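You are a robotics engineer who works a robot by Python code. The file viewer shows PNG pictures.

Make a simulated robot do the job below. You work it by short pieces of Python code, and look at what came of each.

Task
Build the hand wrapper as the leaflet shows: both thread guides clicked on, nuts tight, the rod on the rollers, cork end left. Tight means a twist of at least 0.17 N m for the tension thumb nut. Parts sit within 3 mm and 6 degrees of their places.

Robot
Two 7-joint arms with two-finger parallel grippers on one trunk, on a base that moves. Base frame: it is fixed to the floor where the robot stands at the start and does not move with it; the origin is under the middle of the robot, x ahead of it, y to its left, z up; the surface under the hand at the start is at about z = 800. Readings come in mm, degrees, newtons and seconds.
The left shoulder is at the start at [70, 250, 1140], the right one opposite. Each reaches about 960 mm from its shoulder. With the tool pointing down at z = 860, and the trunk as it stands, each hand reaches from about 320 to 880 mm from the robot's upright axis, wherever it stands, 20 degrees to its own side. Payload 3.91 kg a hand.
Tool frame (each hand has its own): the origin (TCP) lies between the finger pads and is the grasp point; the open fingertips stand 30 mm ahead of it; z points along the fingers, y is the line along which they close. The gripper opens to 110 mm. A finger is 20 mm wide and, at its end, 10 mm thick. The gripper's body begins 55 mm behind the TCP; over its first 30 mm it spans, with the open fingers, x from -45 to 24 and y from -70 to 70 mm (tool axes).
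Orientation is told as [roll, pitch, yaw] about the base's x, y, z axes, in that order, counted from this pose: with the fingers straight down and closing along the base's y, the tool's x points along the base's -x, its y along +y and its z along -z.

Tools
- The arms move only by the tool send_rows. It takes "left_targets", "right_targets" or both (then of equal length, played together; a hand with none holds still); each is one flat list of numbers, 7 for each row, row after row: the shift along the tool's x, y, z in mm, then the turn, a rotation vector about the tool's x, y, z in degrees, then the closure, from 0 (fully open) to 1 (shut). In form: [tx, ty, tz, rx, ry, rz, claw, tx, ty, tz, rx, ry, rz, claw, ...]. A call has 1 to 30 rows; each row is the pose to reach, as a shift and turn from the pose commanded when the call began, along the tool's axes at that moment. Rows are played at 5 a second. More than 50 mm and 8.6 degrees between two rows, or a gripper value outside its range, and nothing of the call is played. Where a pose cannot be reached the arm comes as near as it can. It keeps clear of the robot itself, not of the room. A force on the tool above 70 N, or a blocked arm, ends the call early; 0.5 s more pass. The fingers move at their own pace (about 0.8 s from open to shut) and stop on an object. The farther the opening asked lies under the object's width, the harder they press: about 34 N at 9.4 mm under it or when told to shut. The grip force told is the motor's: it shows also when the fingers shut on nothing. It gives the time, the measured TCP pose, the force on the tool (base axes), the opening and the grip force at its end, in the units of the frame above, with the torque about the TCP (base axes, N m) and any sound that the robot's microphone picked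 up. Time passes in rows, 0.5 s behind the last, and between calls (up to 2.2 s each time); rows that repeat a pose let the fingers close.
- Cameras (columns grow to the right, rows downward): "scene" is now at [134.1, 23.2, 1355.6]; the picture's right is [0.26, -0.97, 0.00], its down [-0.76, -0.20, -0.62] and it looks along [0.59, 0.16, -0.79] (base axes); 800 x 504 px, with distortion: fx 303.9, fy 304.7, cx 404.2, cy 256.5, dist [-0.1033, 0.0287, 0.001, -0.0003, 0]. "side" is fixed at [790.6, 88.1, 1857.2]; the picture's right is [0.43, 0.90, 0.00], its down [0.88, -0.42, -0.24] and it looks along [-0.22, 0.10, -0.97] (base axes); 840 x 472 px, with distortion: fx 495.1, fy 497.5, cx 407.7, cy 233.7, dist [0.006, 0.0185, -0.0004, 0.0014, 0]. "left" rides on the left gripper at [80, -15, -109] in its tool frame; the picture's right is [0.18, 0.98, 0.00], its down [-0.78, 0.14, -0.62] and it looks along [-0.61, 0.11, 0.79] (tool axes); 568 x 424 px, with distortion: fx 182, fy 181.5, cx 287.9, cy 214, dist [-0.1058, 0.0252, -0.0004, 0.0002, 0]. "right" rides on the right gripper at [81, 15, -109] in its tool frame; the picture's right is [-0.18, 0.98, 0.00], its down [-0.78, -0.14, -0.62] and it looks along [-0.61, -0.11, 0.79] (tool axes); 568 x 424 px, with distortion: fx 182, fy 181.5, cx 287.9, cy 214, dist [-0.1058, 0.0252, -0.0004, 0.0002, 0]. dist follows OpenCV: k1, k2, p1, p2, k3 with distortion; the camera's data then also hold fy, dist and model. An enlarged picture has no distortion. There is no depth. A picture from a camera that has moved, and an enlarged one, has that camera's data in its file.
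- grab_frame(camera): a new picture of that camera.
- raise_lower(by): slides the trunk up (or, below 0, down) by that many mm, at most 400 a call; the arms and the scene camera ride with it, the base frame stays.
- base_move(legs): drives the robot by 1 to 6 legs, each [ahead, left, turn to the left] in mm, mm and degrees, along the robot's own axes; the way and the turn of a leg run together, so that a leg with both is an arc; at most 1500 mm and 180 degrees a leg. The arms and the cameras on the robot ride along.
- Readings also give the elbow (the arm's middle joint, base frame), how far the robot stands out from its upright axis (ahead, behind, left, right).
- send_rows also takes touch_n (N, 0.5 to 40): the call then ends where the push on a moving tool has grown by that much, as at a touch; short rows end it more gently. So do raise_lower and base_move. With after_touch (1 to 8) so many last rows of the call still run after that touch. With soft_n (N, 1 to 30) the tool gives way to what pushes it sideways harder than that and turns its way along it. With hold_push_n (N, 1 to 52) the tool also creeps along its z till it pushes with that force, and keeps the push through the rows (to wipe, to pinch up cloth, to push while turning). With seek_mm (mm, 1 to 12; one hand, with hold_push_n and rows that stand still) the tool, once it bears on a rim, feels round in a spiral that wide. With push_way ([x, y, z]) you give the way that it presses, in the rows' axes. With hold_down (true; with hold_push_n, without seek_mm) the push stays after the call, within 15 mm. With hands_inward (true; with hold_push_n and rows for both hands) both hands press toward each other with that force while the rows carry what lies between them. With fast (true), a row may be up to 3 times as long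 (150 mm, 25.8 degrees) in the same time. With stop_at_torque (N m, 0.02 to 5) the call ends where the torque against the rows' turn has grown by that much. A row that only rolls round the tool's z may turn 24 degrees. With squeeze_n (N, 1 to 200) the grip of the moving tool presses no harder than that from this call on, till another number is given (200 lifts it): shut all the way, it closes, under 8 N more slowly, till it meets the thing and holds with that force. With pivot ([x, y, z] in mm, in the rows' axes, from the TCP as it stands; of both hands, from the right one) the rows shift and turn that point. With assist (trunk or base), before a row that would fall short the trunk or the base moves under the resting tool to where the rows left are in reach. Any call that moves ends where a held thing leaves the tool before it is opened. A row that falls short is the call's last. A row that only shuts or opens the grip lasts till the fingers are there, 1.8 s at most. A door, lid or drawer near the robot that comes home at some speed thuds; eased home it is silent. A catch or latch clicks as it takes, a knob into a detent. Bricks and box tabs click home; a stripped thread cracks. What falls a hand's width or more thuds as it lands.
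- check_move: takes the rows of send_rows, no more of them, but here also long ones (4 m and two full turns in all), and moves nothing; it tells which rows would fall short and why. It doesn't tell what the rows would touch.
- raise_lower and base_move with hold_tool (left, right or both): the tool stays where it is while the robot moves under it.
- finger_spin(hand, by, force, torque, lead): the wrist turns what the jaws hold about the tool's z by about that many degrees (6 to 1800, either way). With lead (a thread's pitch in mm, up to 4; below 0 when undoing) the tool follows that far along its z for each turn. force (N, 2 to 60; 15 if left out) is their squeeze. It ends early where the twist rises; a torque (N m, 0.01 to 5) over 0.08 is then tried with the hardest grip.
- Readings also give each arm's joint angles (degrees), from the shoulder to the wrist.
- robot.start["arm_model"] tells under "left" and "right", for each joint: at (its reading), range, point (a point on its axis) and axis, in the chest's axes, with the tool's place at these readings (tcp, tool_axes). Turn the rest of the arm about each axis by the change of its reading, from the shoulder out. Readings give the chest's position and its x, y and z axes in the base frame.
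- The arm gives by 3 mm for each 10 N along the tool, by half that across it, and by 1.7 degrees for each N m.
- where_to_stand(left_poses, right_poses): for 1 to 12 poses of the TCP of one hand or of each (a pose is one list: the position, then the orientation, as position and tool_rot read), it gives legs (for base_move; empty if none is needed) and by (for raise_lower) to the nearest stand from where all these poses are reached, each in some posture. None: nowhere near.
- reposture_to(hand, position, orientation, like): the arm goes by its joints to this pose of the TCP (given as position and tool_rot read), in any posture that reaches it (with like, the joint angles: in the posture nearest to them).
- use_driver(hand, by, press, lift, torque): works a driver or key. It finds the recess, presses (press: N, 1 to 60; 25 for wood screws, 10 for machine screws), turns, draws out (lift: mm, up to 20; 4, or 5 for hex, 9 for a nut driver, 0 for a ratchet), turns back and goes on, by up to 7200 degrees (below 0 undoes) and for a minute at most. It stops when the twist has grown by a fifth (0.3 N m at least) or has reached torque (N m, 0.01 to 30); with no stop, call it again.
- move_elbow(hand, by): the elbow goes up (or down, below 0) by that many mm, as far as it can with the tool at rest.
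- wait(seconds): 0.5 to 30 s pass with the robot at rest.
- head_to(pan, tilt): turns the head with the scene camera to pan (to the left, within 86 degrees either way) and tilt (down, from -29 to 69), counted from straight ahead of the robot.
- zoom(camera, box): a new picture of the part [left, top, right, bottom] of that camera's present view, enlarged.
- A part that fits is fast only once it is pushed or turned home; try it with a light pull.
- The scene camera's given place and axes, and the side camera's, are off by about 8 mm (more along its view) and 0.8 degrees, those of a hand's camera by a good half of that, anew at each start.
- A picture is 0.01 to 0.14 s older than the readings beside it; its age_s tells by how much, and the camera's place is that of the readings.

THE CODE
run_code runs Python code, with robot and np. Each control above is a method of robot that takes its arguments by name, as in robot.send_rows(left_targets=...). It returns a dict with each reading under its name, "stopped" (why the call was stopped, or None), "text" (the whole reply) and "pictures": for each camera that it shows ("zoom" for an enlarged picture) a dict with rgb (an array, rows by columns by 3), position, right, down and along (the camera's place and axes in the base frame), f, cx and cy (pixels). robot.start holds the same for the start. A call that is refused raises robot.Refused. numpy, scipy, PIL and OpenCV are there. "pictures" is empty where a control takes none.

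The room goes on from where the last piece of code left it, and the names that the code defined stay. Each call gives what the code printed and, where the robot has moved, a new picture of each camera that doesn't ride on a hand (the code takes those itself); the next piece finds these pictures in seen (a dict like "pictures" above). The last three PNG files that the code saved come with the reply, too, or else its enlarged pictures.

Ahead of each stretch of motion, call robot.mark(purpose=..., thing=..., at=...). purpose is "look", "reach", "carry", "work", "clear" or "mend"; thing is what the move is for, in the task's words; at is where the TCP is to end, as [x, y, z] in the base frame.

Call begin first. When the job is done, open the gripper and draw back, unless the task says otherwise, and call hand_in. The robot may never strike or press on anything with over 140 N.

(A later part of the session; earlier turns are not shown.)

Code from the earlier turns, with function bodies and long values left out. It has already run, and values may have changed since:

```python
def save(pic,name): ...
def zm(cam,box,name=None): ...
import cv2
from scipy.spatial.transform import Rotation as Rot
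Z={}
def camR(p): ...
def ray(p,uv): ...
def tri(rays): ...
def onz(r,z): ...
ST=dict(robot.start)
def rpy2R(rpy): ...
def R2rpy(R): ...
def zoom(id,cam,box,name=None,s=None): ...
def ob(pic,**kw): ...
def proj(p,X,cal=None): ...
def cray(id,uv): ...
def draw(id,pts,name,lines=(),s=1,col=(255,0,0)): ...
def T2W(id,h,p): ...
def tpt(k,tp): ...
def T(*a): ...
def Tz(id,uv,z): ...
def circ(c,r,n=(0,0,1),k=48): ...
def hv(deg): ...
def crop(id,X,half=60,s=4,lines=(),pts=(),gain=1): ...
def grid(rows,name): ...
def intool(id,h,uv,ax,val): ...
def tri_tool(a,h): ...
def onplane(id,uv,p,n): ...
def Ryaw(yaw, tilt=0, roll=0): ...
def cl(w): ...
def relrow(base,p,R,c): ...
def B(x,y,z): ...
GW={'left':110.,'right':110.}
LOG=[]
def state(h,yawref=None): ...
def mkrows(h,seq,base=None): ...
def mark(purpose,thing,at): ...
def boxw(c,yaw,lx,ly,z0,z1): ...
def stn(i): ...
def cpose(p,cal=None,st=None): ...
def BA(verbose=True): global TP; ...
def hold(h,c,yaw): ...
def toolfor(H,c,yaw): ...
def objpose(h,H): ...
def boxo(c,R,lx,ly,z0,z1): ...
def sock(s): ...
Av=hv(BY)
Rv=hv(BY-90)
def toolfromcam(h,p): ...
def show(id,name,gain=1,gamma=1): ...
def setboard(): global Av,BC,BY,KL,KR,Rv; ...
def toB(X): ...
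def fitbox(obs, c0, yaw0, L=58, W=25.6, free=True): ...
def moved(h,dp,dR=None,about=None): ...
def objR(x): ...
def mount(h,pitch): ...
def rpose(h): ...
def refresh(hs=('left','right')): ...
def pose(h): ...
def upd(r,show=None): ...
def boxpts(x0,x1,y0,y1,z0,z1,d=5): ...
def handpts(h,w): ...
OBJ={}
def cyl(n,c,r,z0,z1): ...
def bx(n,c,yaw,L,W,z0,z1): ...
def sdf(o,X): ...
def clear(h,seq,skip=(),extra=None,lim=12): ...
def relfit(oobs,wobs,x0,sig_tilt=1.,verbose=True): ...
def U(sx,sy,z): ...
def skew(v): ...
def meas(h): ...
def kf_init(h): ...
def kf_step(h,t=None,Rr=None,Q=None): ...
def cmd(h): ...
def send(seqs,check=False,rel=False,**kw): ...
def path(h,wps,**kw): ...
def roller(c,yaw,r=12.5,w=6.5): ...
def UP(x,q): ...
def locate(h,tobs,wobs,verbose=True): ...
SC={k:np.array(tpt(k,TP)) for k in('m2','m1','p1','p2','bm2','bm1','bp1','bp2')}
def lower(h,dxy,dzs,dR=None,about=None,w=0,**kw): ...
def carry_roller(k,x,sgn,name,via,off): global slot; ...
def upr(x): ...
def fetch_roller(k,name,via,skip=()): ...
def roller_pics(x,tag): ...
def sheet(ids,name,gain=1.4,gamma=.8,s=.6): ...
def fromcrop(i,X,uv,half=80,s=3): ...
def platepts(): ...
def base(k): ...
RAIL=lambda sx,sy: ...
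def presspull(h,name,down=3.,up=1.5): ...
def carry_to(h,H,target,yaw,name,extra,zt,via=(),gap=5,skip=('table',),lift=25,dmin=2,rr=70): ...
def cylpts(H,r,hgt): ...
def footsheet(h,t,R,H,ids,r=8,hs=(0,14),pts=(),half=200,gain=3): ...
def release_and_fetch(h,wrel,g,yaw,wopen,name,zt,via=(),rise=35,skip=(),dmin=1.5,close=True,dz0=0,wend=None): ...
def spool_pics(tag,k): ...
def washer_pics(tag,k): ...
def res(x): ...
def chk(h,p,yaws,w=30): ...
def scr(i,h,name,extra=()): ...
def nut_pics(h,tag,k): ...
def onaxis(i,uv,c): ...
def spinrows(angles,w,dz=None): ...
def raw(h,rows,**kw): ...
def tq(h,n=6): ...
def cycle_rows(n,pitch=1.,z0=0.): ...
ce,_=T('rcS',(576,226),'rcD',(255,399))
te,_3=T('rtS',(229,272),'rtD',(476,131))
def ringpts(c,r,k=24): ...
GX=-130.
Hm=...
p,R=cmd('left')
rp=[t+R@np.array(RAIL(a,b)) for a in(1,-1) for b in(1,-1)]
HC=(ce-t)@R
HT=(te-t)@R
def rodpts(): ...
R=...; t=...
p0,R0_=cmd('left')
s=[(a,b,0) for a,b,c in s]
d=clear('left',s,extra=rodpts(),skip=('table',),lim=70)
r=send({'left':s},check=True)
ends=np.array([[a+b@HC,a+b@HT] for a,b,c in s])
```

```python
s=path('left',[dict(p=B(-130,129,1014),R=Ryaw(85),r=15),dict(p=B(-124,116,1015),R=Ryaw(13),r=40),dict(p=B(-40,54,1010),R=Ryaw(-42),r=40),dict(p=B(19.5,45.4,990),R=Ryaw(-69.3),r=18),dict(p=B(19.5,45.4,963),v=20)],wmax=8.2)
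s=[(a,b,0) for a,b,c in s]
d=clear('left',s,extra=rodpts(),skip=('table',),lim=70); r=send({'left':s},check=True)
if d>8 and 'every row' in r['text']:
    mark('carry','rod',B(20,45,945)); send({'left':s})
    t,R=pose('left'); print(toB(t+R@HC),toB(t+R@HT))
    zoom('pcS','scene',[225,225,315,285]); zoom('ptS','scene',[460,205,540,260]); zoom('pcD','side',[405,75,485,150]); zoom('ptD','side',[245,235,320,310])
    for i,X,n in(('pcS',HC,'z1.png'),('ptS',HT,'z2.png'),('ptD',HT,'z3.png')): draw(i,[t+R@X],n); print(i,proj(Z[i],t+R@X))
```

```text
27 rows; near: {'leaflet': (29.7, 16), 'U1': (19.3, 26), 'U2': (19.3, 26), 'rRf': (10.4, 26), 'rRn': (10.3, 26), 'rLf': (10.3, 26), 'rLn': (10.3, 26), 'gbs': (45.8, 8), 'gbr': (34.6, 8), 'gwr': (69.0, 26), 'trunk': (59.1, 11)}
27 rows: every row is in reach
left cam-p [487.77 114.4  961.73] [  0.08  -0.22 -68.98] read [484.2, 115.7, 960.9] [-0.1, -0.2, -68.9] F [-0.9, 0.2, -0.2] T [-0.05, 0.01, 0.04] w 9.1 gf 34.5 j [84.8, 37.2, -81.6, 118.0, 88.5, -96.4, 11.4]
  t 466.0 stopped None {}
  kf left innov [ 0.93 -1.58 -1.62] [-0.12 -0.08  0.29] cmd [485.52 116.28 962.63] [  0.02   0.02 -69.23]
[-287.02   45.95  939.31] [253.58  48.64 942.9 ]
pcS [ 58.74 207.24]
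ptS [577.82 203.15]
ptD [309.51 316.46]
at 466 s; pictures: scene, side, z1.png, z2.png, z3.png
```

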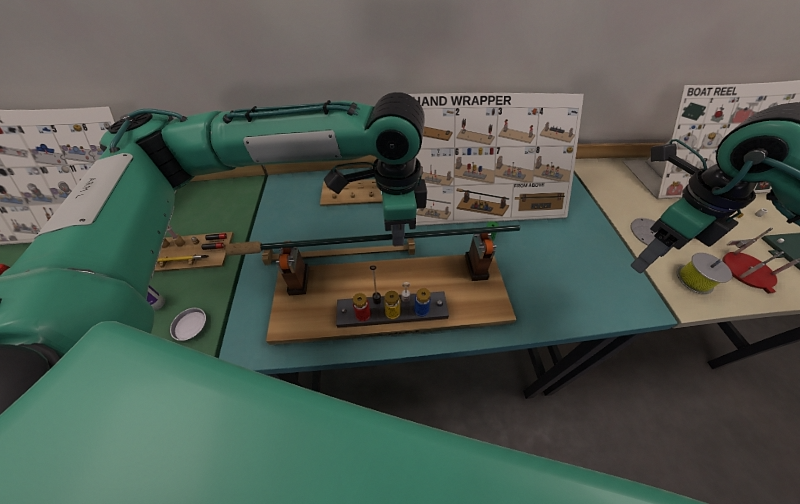

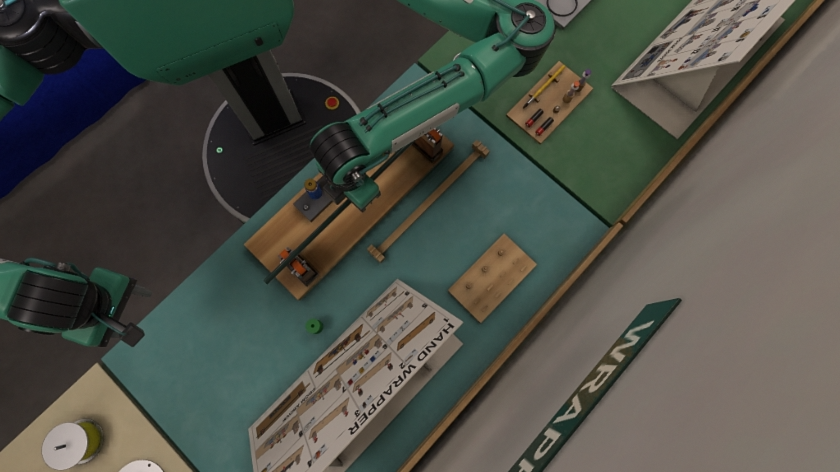

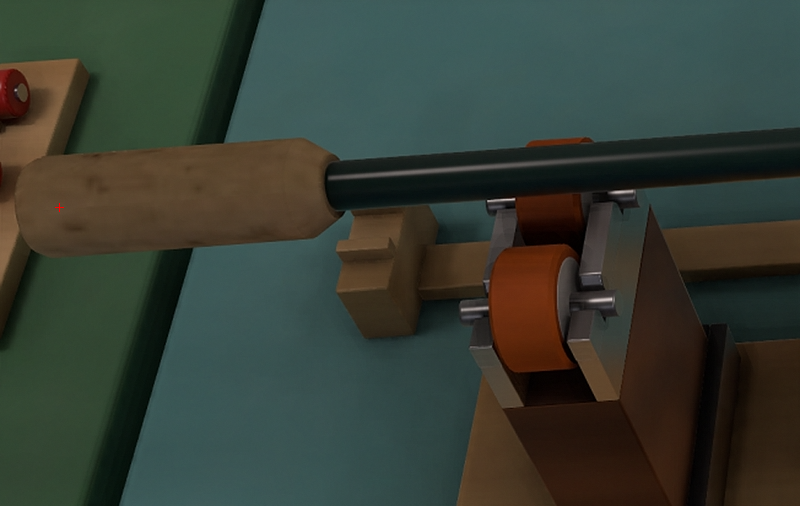

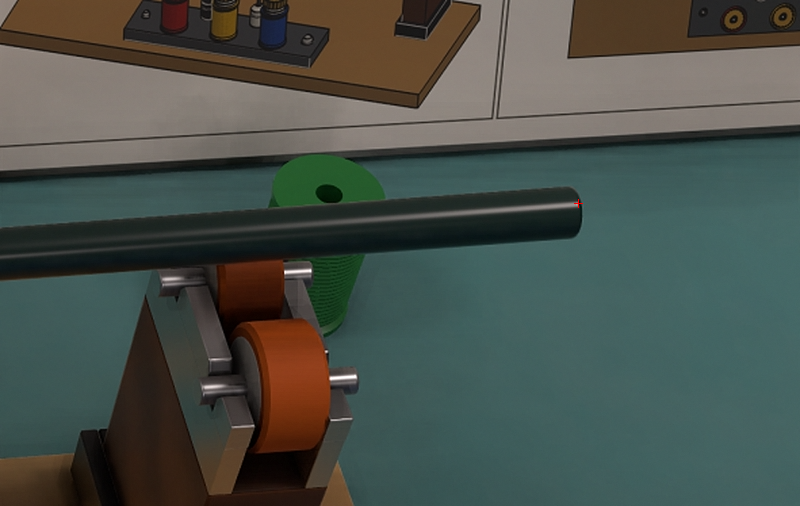

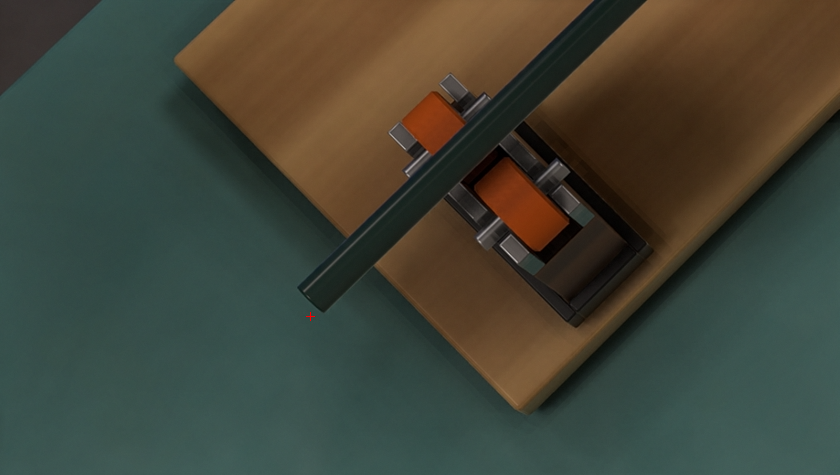

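```python
tp,e1=T('ptS',(575,212),'ptD',(311,301)); print('tip',toB(tp),e1)
o,d=cray('pcS',(36,206)); ls=np.linspace(300,900,6001); X=o+ls[:,None]*d/np.linalg.norm(d)
print('cork on ray',[toB(X[np.argmin(np.abs(X[:,2]-z))]) for z in(938,940,942,944)])
print('junction',[toB(Tz('pcS',(336,186),z)) for z in(938,940,942,944)])
# axle ends of right rollers
for a,b in(((205,390),(484,97)),((355,380),(410,172)),((163,283),(559,164)),((309,271),(482,243))):
    X_,e=T('ptS',a,'ptD',b); print('axle end',toB(X_),e)
print('corner',toB(Tz('ptD',(174,61),824.2)),toB(Tz('ptD',(524,410),824.2)))
zoom('rm','left',[150,0,450,260]); t,R=pose('left'); draw('rm',[],'z1.png',[[t+R@np.array([x,s,20.5]) for x in(-230,0,200)] for s in(-5.3,5.3)])
zoom('rms','scene',[370,200,430,255]); rp=[t+R@np.array(RAIL(a,b)) for a in(1,-1) for b in(1,-1)]; draw('rms',rp,'z2.png'); print([proj(Z['rms'],x) for x in rp])
zoom('rmd','side',[330,165,400,225]); scr('rmd','left','z3.png')
```

```text
tip [250.82  45.55 943.83] [0.7, 0.7]
cork on ray [array([-292.9 ,   47.92,  938.  ]), array([-291.53,   46.15,  940.  ]), array([-290.16,   44.38,  941.99]), array([-288.79,   42.61,  943.99])]
junction [array([-229.24,   47.72,  938.  ]), array([-228.18,   45.94,  940.  ]), array([-227.11,   44.17,  942.  ]), array([-226.04,   42.4 ,  944.  ])]
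axle end [174.59  28.54 914.77] [0.2, 0.2]
axle end [206.57  28.94 914.15] [0.8, 0.8]
axle end [173.17  59.8  913.93] [0.4, 0.4]
axle end [205.95  60.59 913.63] [0.5, 0.5]
corner [239.5  -83.58 824.2 ] [237.9   86.01 824.2 ]
[array([ 237.06, -142.48]), array([275.83, 285.65]), array([ 481.22, -158.2 ]), array([555.29, 264.88])]
rmd {'m2': [220, -57], 'm1': [284, 2], 'p1': [443, 149], 'p2': [510, 210], 'bm2': [71, 83], 'bm1': [136, 144], 'bp1': [296, 293], 'bp2': [362, 355]}
at 466 s; pictures: z1.png, z2.png, z3.png
```

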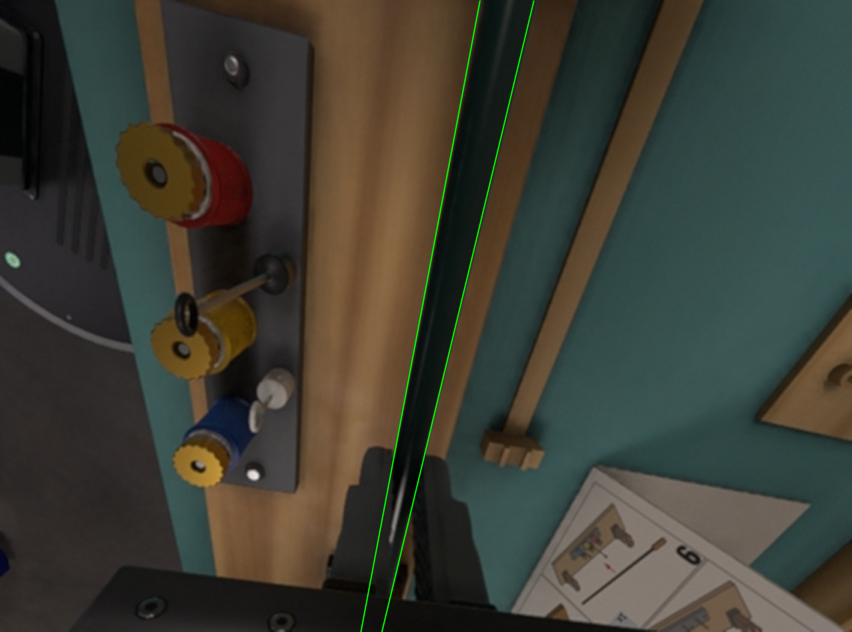

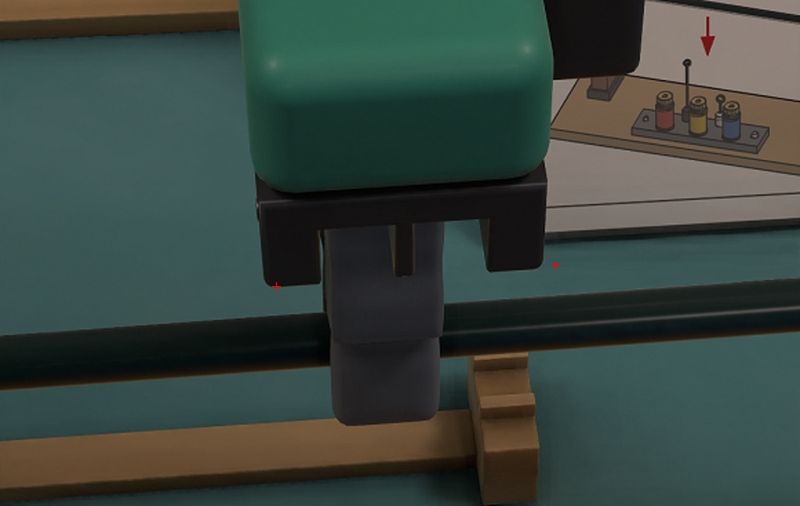

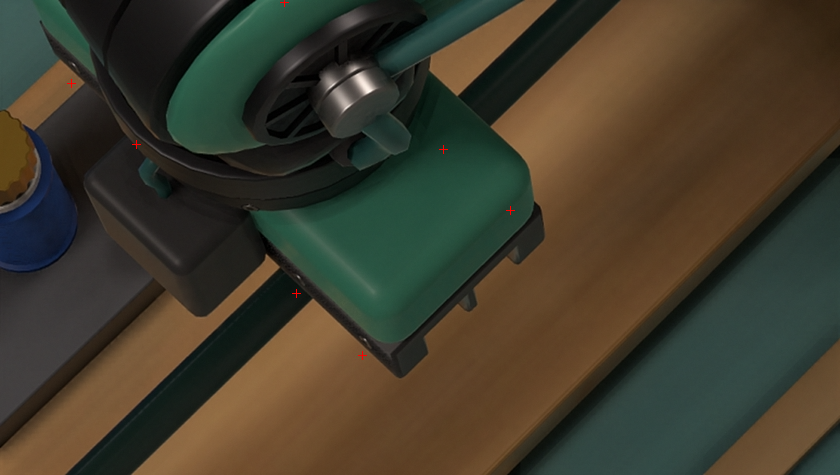

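```python
dR=Rot.from_euler('z',-.2,degrees=True).as_matrix()
lower('left',-.6*Rv+.1*Av,[4,9,13,15.5,17,18.2,19.2],dR=dR,touch_n=3.5)
t,R=pose('left')
zoom('pcS','scene',[215,225,305,285],'z1.png'); zoom('ptS','scene',[460,205,540,260],'z2.png'); zoom('ptD','side',[245,235,320,310],'z3.png')
```

```text
left cam-p [487.56 115.83 943.6 ] [  0.04   0.08 -69.09] read [484.8, 117.1, 942.6] [-0.1, 0.1, -69.2] F [-1.6, -0.7, -0.1] T [0.05, 0.0, 0.19] w 9.1 gf 33.5 j [83.1, 37.3, -82.7, 117.9, 86.5, -95.3, 10.9]
  t 467.7 stopped None {}
  kf left innov [ 1.06 -0.38 -0.3 ] [-0.04  0.07 -0.03] cmd [485.56 116.89 943.38] [  0.     0.03 -69.42]
  went down 18.1
at 468 s; pictures: scene, side, z1.png, z2.png, z3.png
```

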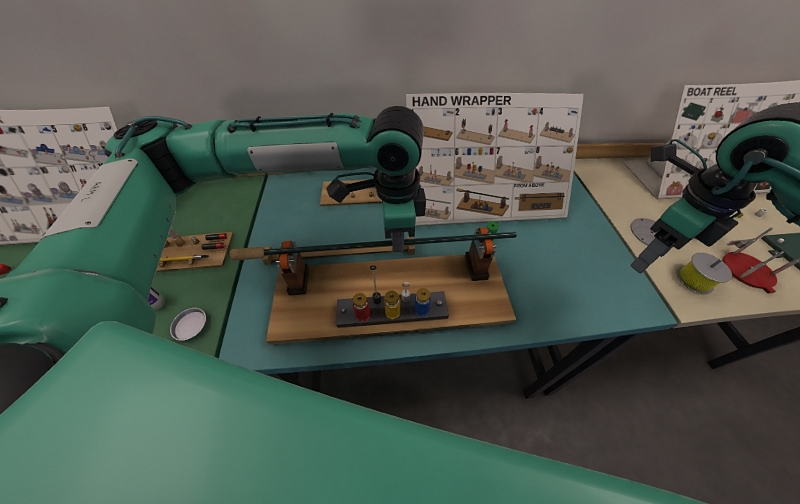

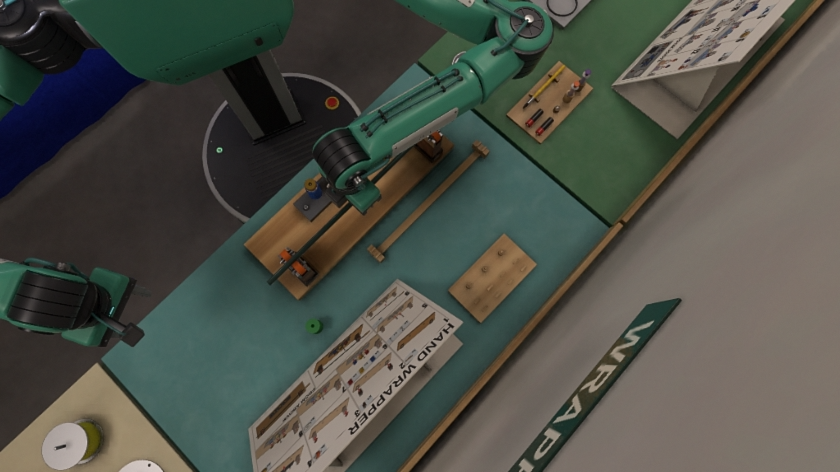

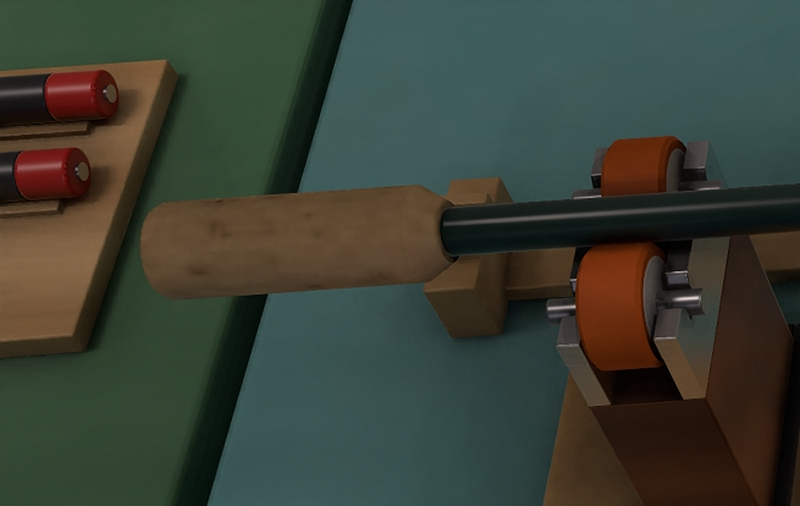

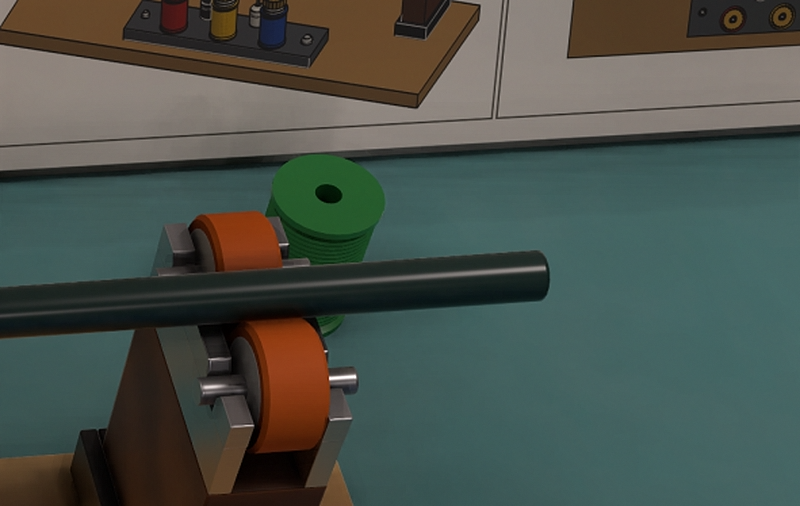

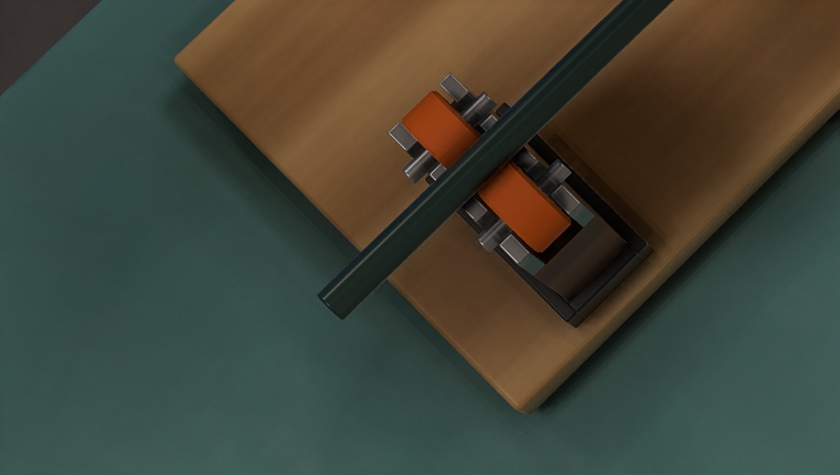

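```python
tp,e1=T('ptS',(543,275),'ptD',(331,308)); print('tip',toB(tp),e1)
print('cork',[toB(Tz('pcS',(160,250),z)) for z in(924,925.5,927)])
print('junction',[toB(Tz('pcS',(451,231),z)) for z in(924,925.5,927)])
print('left axle ends',[toB(Tz('pcS',uv,914.1)) for uv in((551,311),(698,301))])
```

```text
tip [250.01  45.48 924.42] [0.7, 0.7]
cork [array([-291.36,   46.56,  924.  ]), array([-290.37,   45.28,  925.5 ]), array([-289.38,   44.  ,  927.  ])]
junction [array([-228.06,   46.16,  924.  ]), array([-227.29,   44.88,  925.5 ]), array([-226.53,   43.59,  927.  ])]
left axle ends [array([-206.59,   29.1 ,  914.1 ]), array([-174.28,   28.92,  914.1 ])]
at 468 s; pictures: none, as the robot has not moved
```

```python
OBJ['rod']=['b',B(-20,45,0)[:2],110.7,540,11,919,930.5]
h='left'; p0,R=cmd(h); GW[h]=34
s=[(p0,R,34)]+path(h,[dict(p=p0+[0,0,35],R=R,w=36,v=18),dict(p=[p0[0],p0[1],1050],r=45),dict(p=B(-300,130,1060),R=Ryaw(-40),w=70)],start=(p0,R))
d=clear(h,s,lim=30); r=send({h:s},check=True)
if d>3 and 'every row' in r['text']:
    mark('clear','rod',s[-1][0]); send({h:s})
    zoom('fS','scene',[220,205,540,360],'z1.png'); zoom('fD','side',[225,75,500,320],'z2.png'); zoom('fP','scene',[330,255,455,335],'z3.png')
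```

```text
15 rows; near: {'rod': (9.9, 0)}
15 rows: every row is in reach
left cam-p [ 449.9   447.18 1061.87] [  0.29   0.07 -40.22] read [447.5, 446.8, 1060.6] [0.3, 0.1, -40.0] F [0.2, 0.6, 0.0] T [0.0, -0.01, -0.02] w 69.7 gf 0.1 j [89.4, 81.3, -71.1, 117.0, 98.0, -106.2, -3.3]
  t 471.6 stopped None {}
  kf left innov [-2.69  1.53  1.24] [ 0.28 -0.11 -0.07] cmd [ 450.74  445.52 1060.28] [  0.06  -0.01 -39.96]
at 472 s; pictures: scene, side, z1.png, z2.png, z3.png
```

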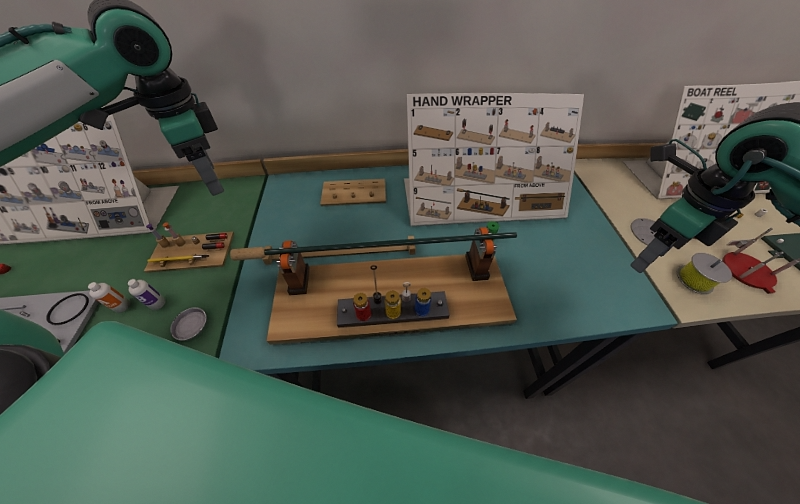

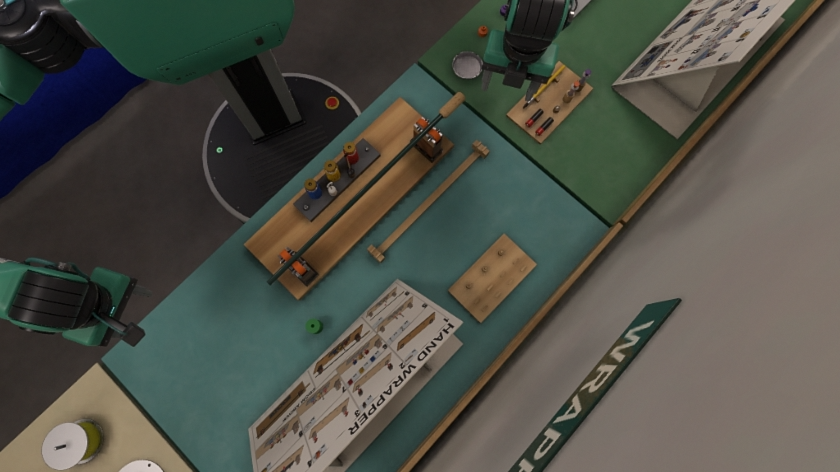

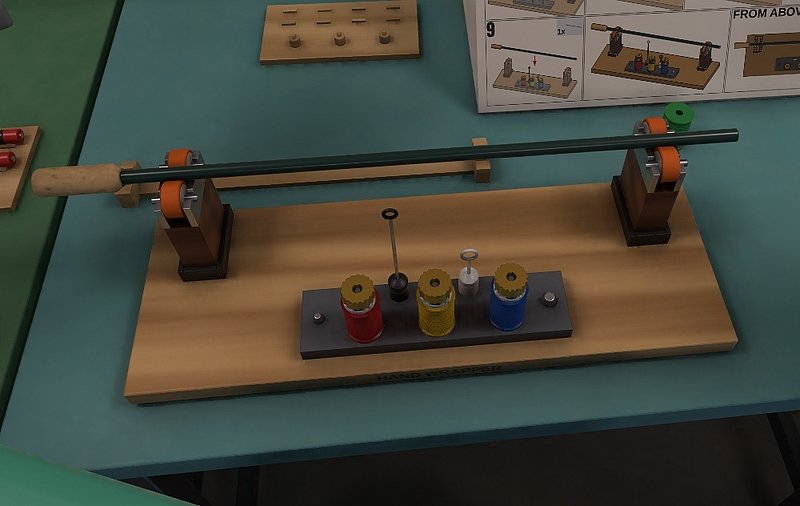

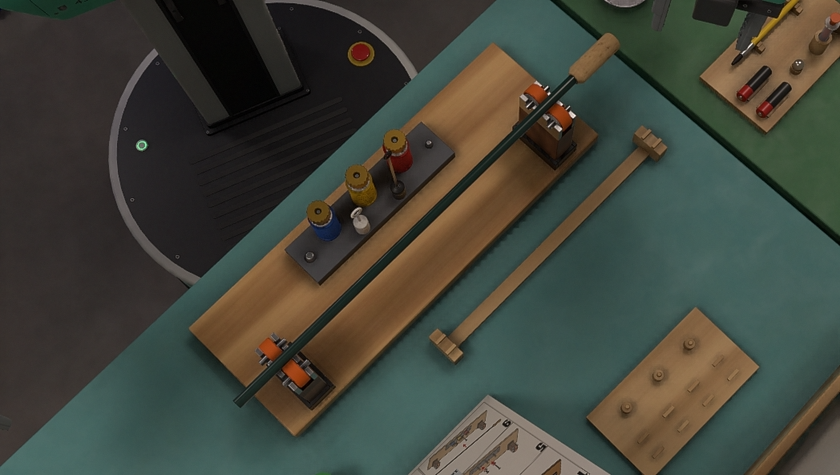

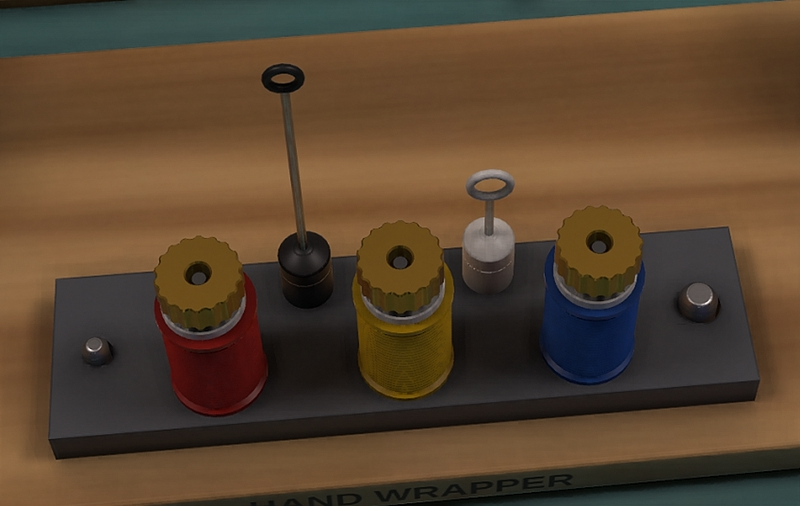

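```python
zoom('ptS','scene',[460,205,540,260]); zoom('ptD','side',[245,235,320,310]); zoom('pcS','scene',[215,225,305,285]); zoom('pcD','side',[405,80,480,155])
for a,b,X,n in(('ptS','ptD',B(250,45,925),'z1.png'),('pcS','pcD',B(-290,45,925),'z2.png')):
    draw(b,[X],n,[ringpts(X,5.3 if a=='ptS' else 9.5)]); print(proj(Z[a],X),proj(Z[b],X))
zoom('fin','scene',[452,183,515,222],'z3.png'); show('fin','z3.png',1.3,.9)
import re
for i,t in enumerate(LOG):
    for l in t.split('\n'):
        if re.search('sound|thud|crack|click|heard',l): print(i,t.split('\n')[0],l)
```

```text
[545.52 274.81] [327.08 307.42]
[166.92 250.49] [540.26  97.99]
27 clock: 95.6 heard: snap
32 clock: 110.2 heard: snap
at 472 s; pictures: z1.png, z2.png, z3.png
```

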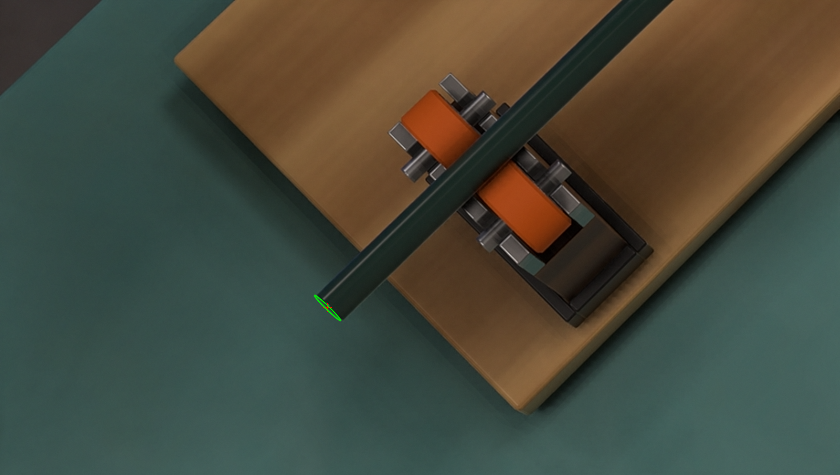

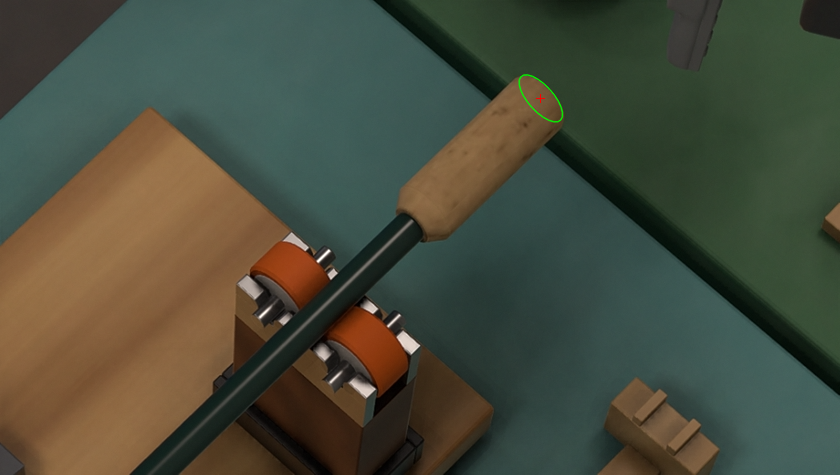

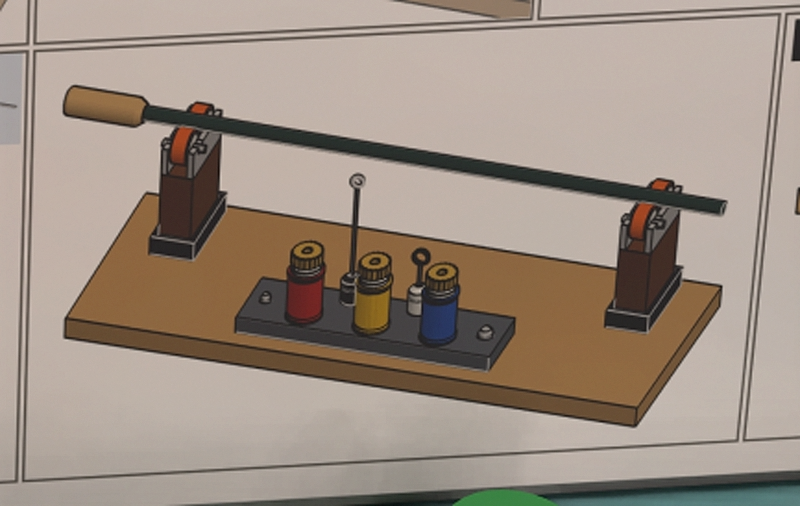

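Request:
hand_in()

```text
Handed in.
```

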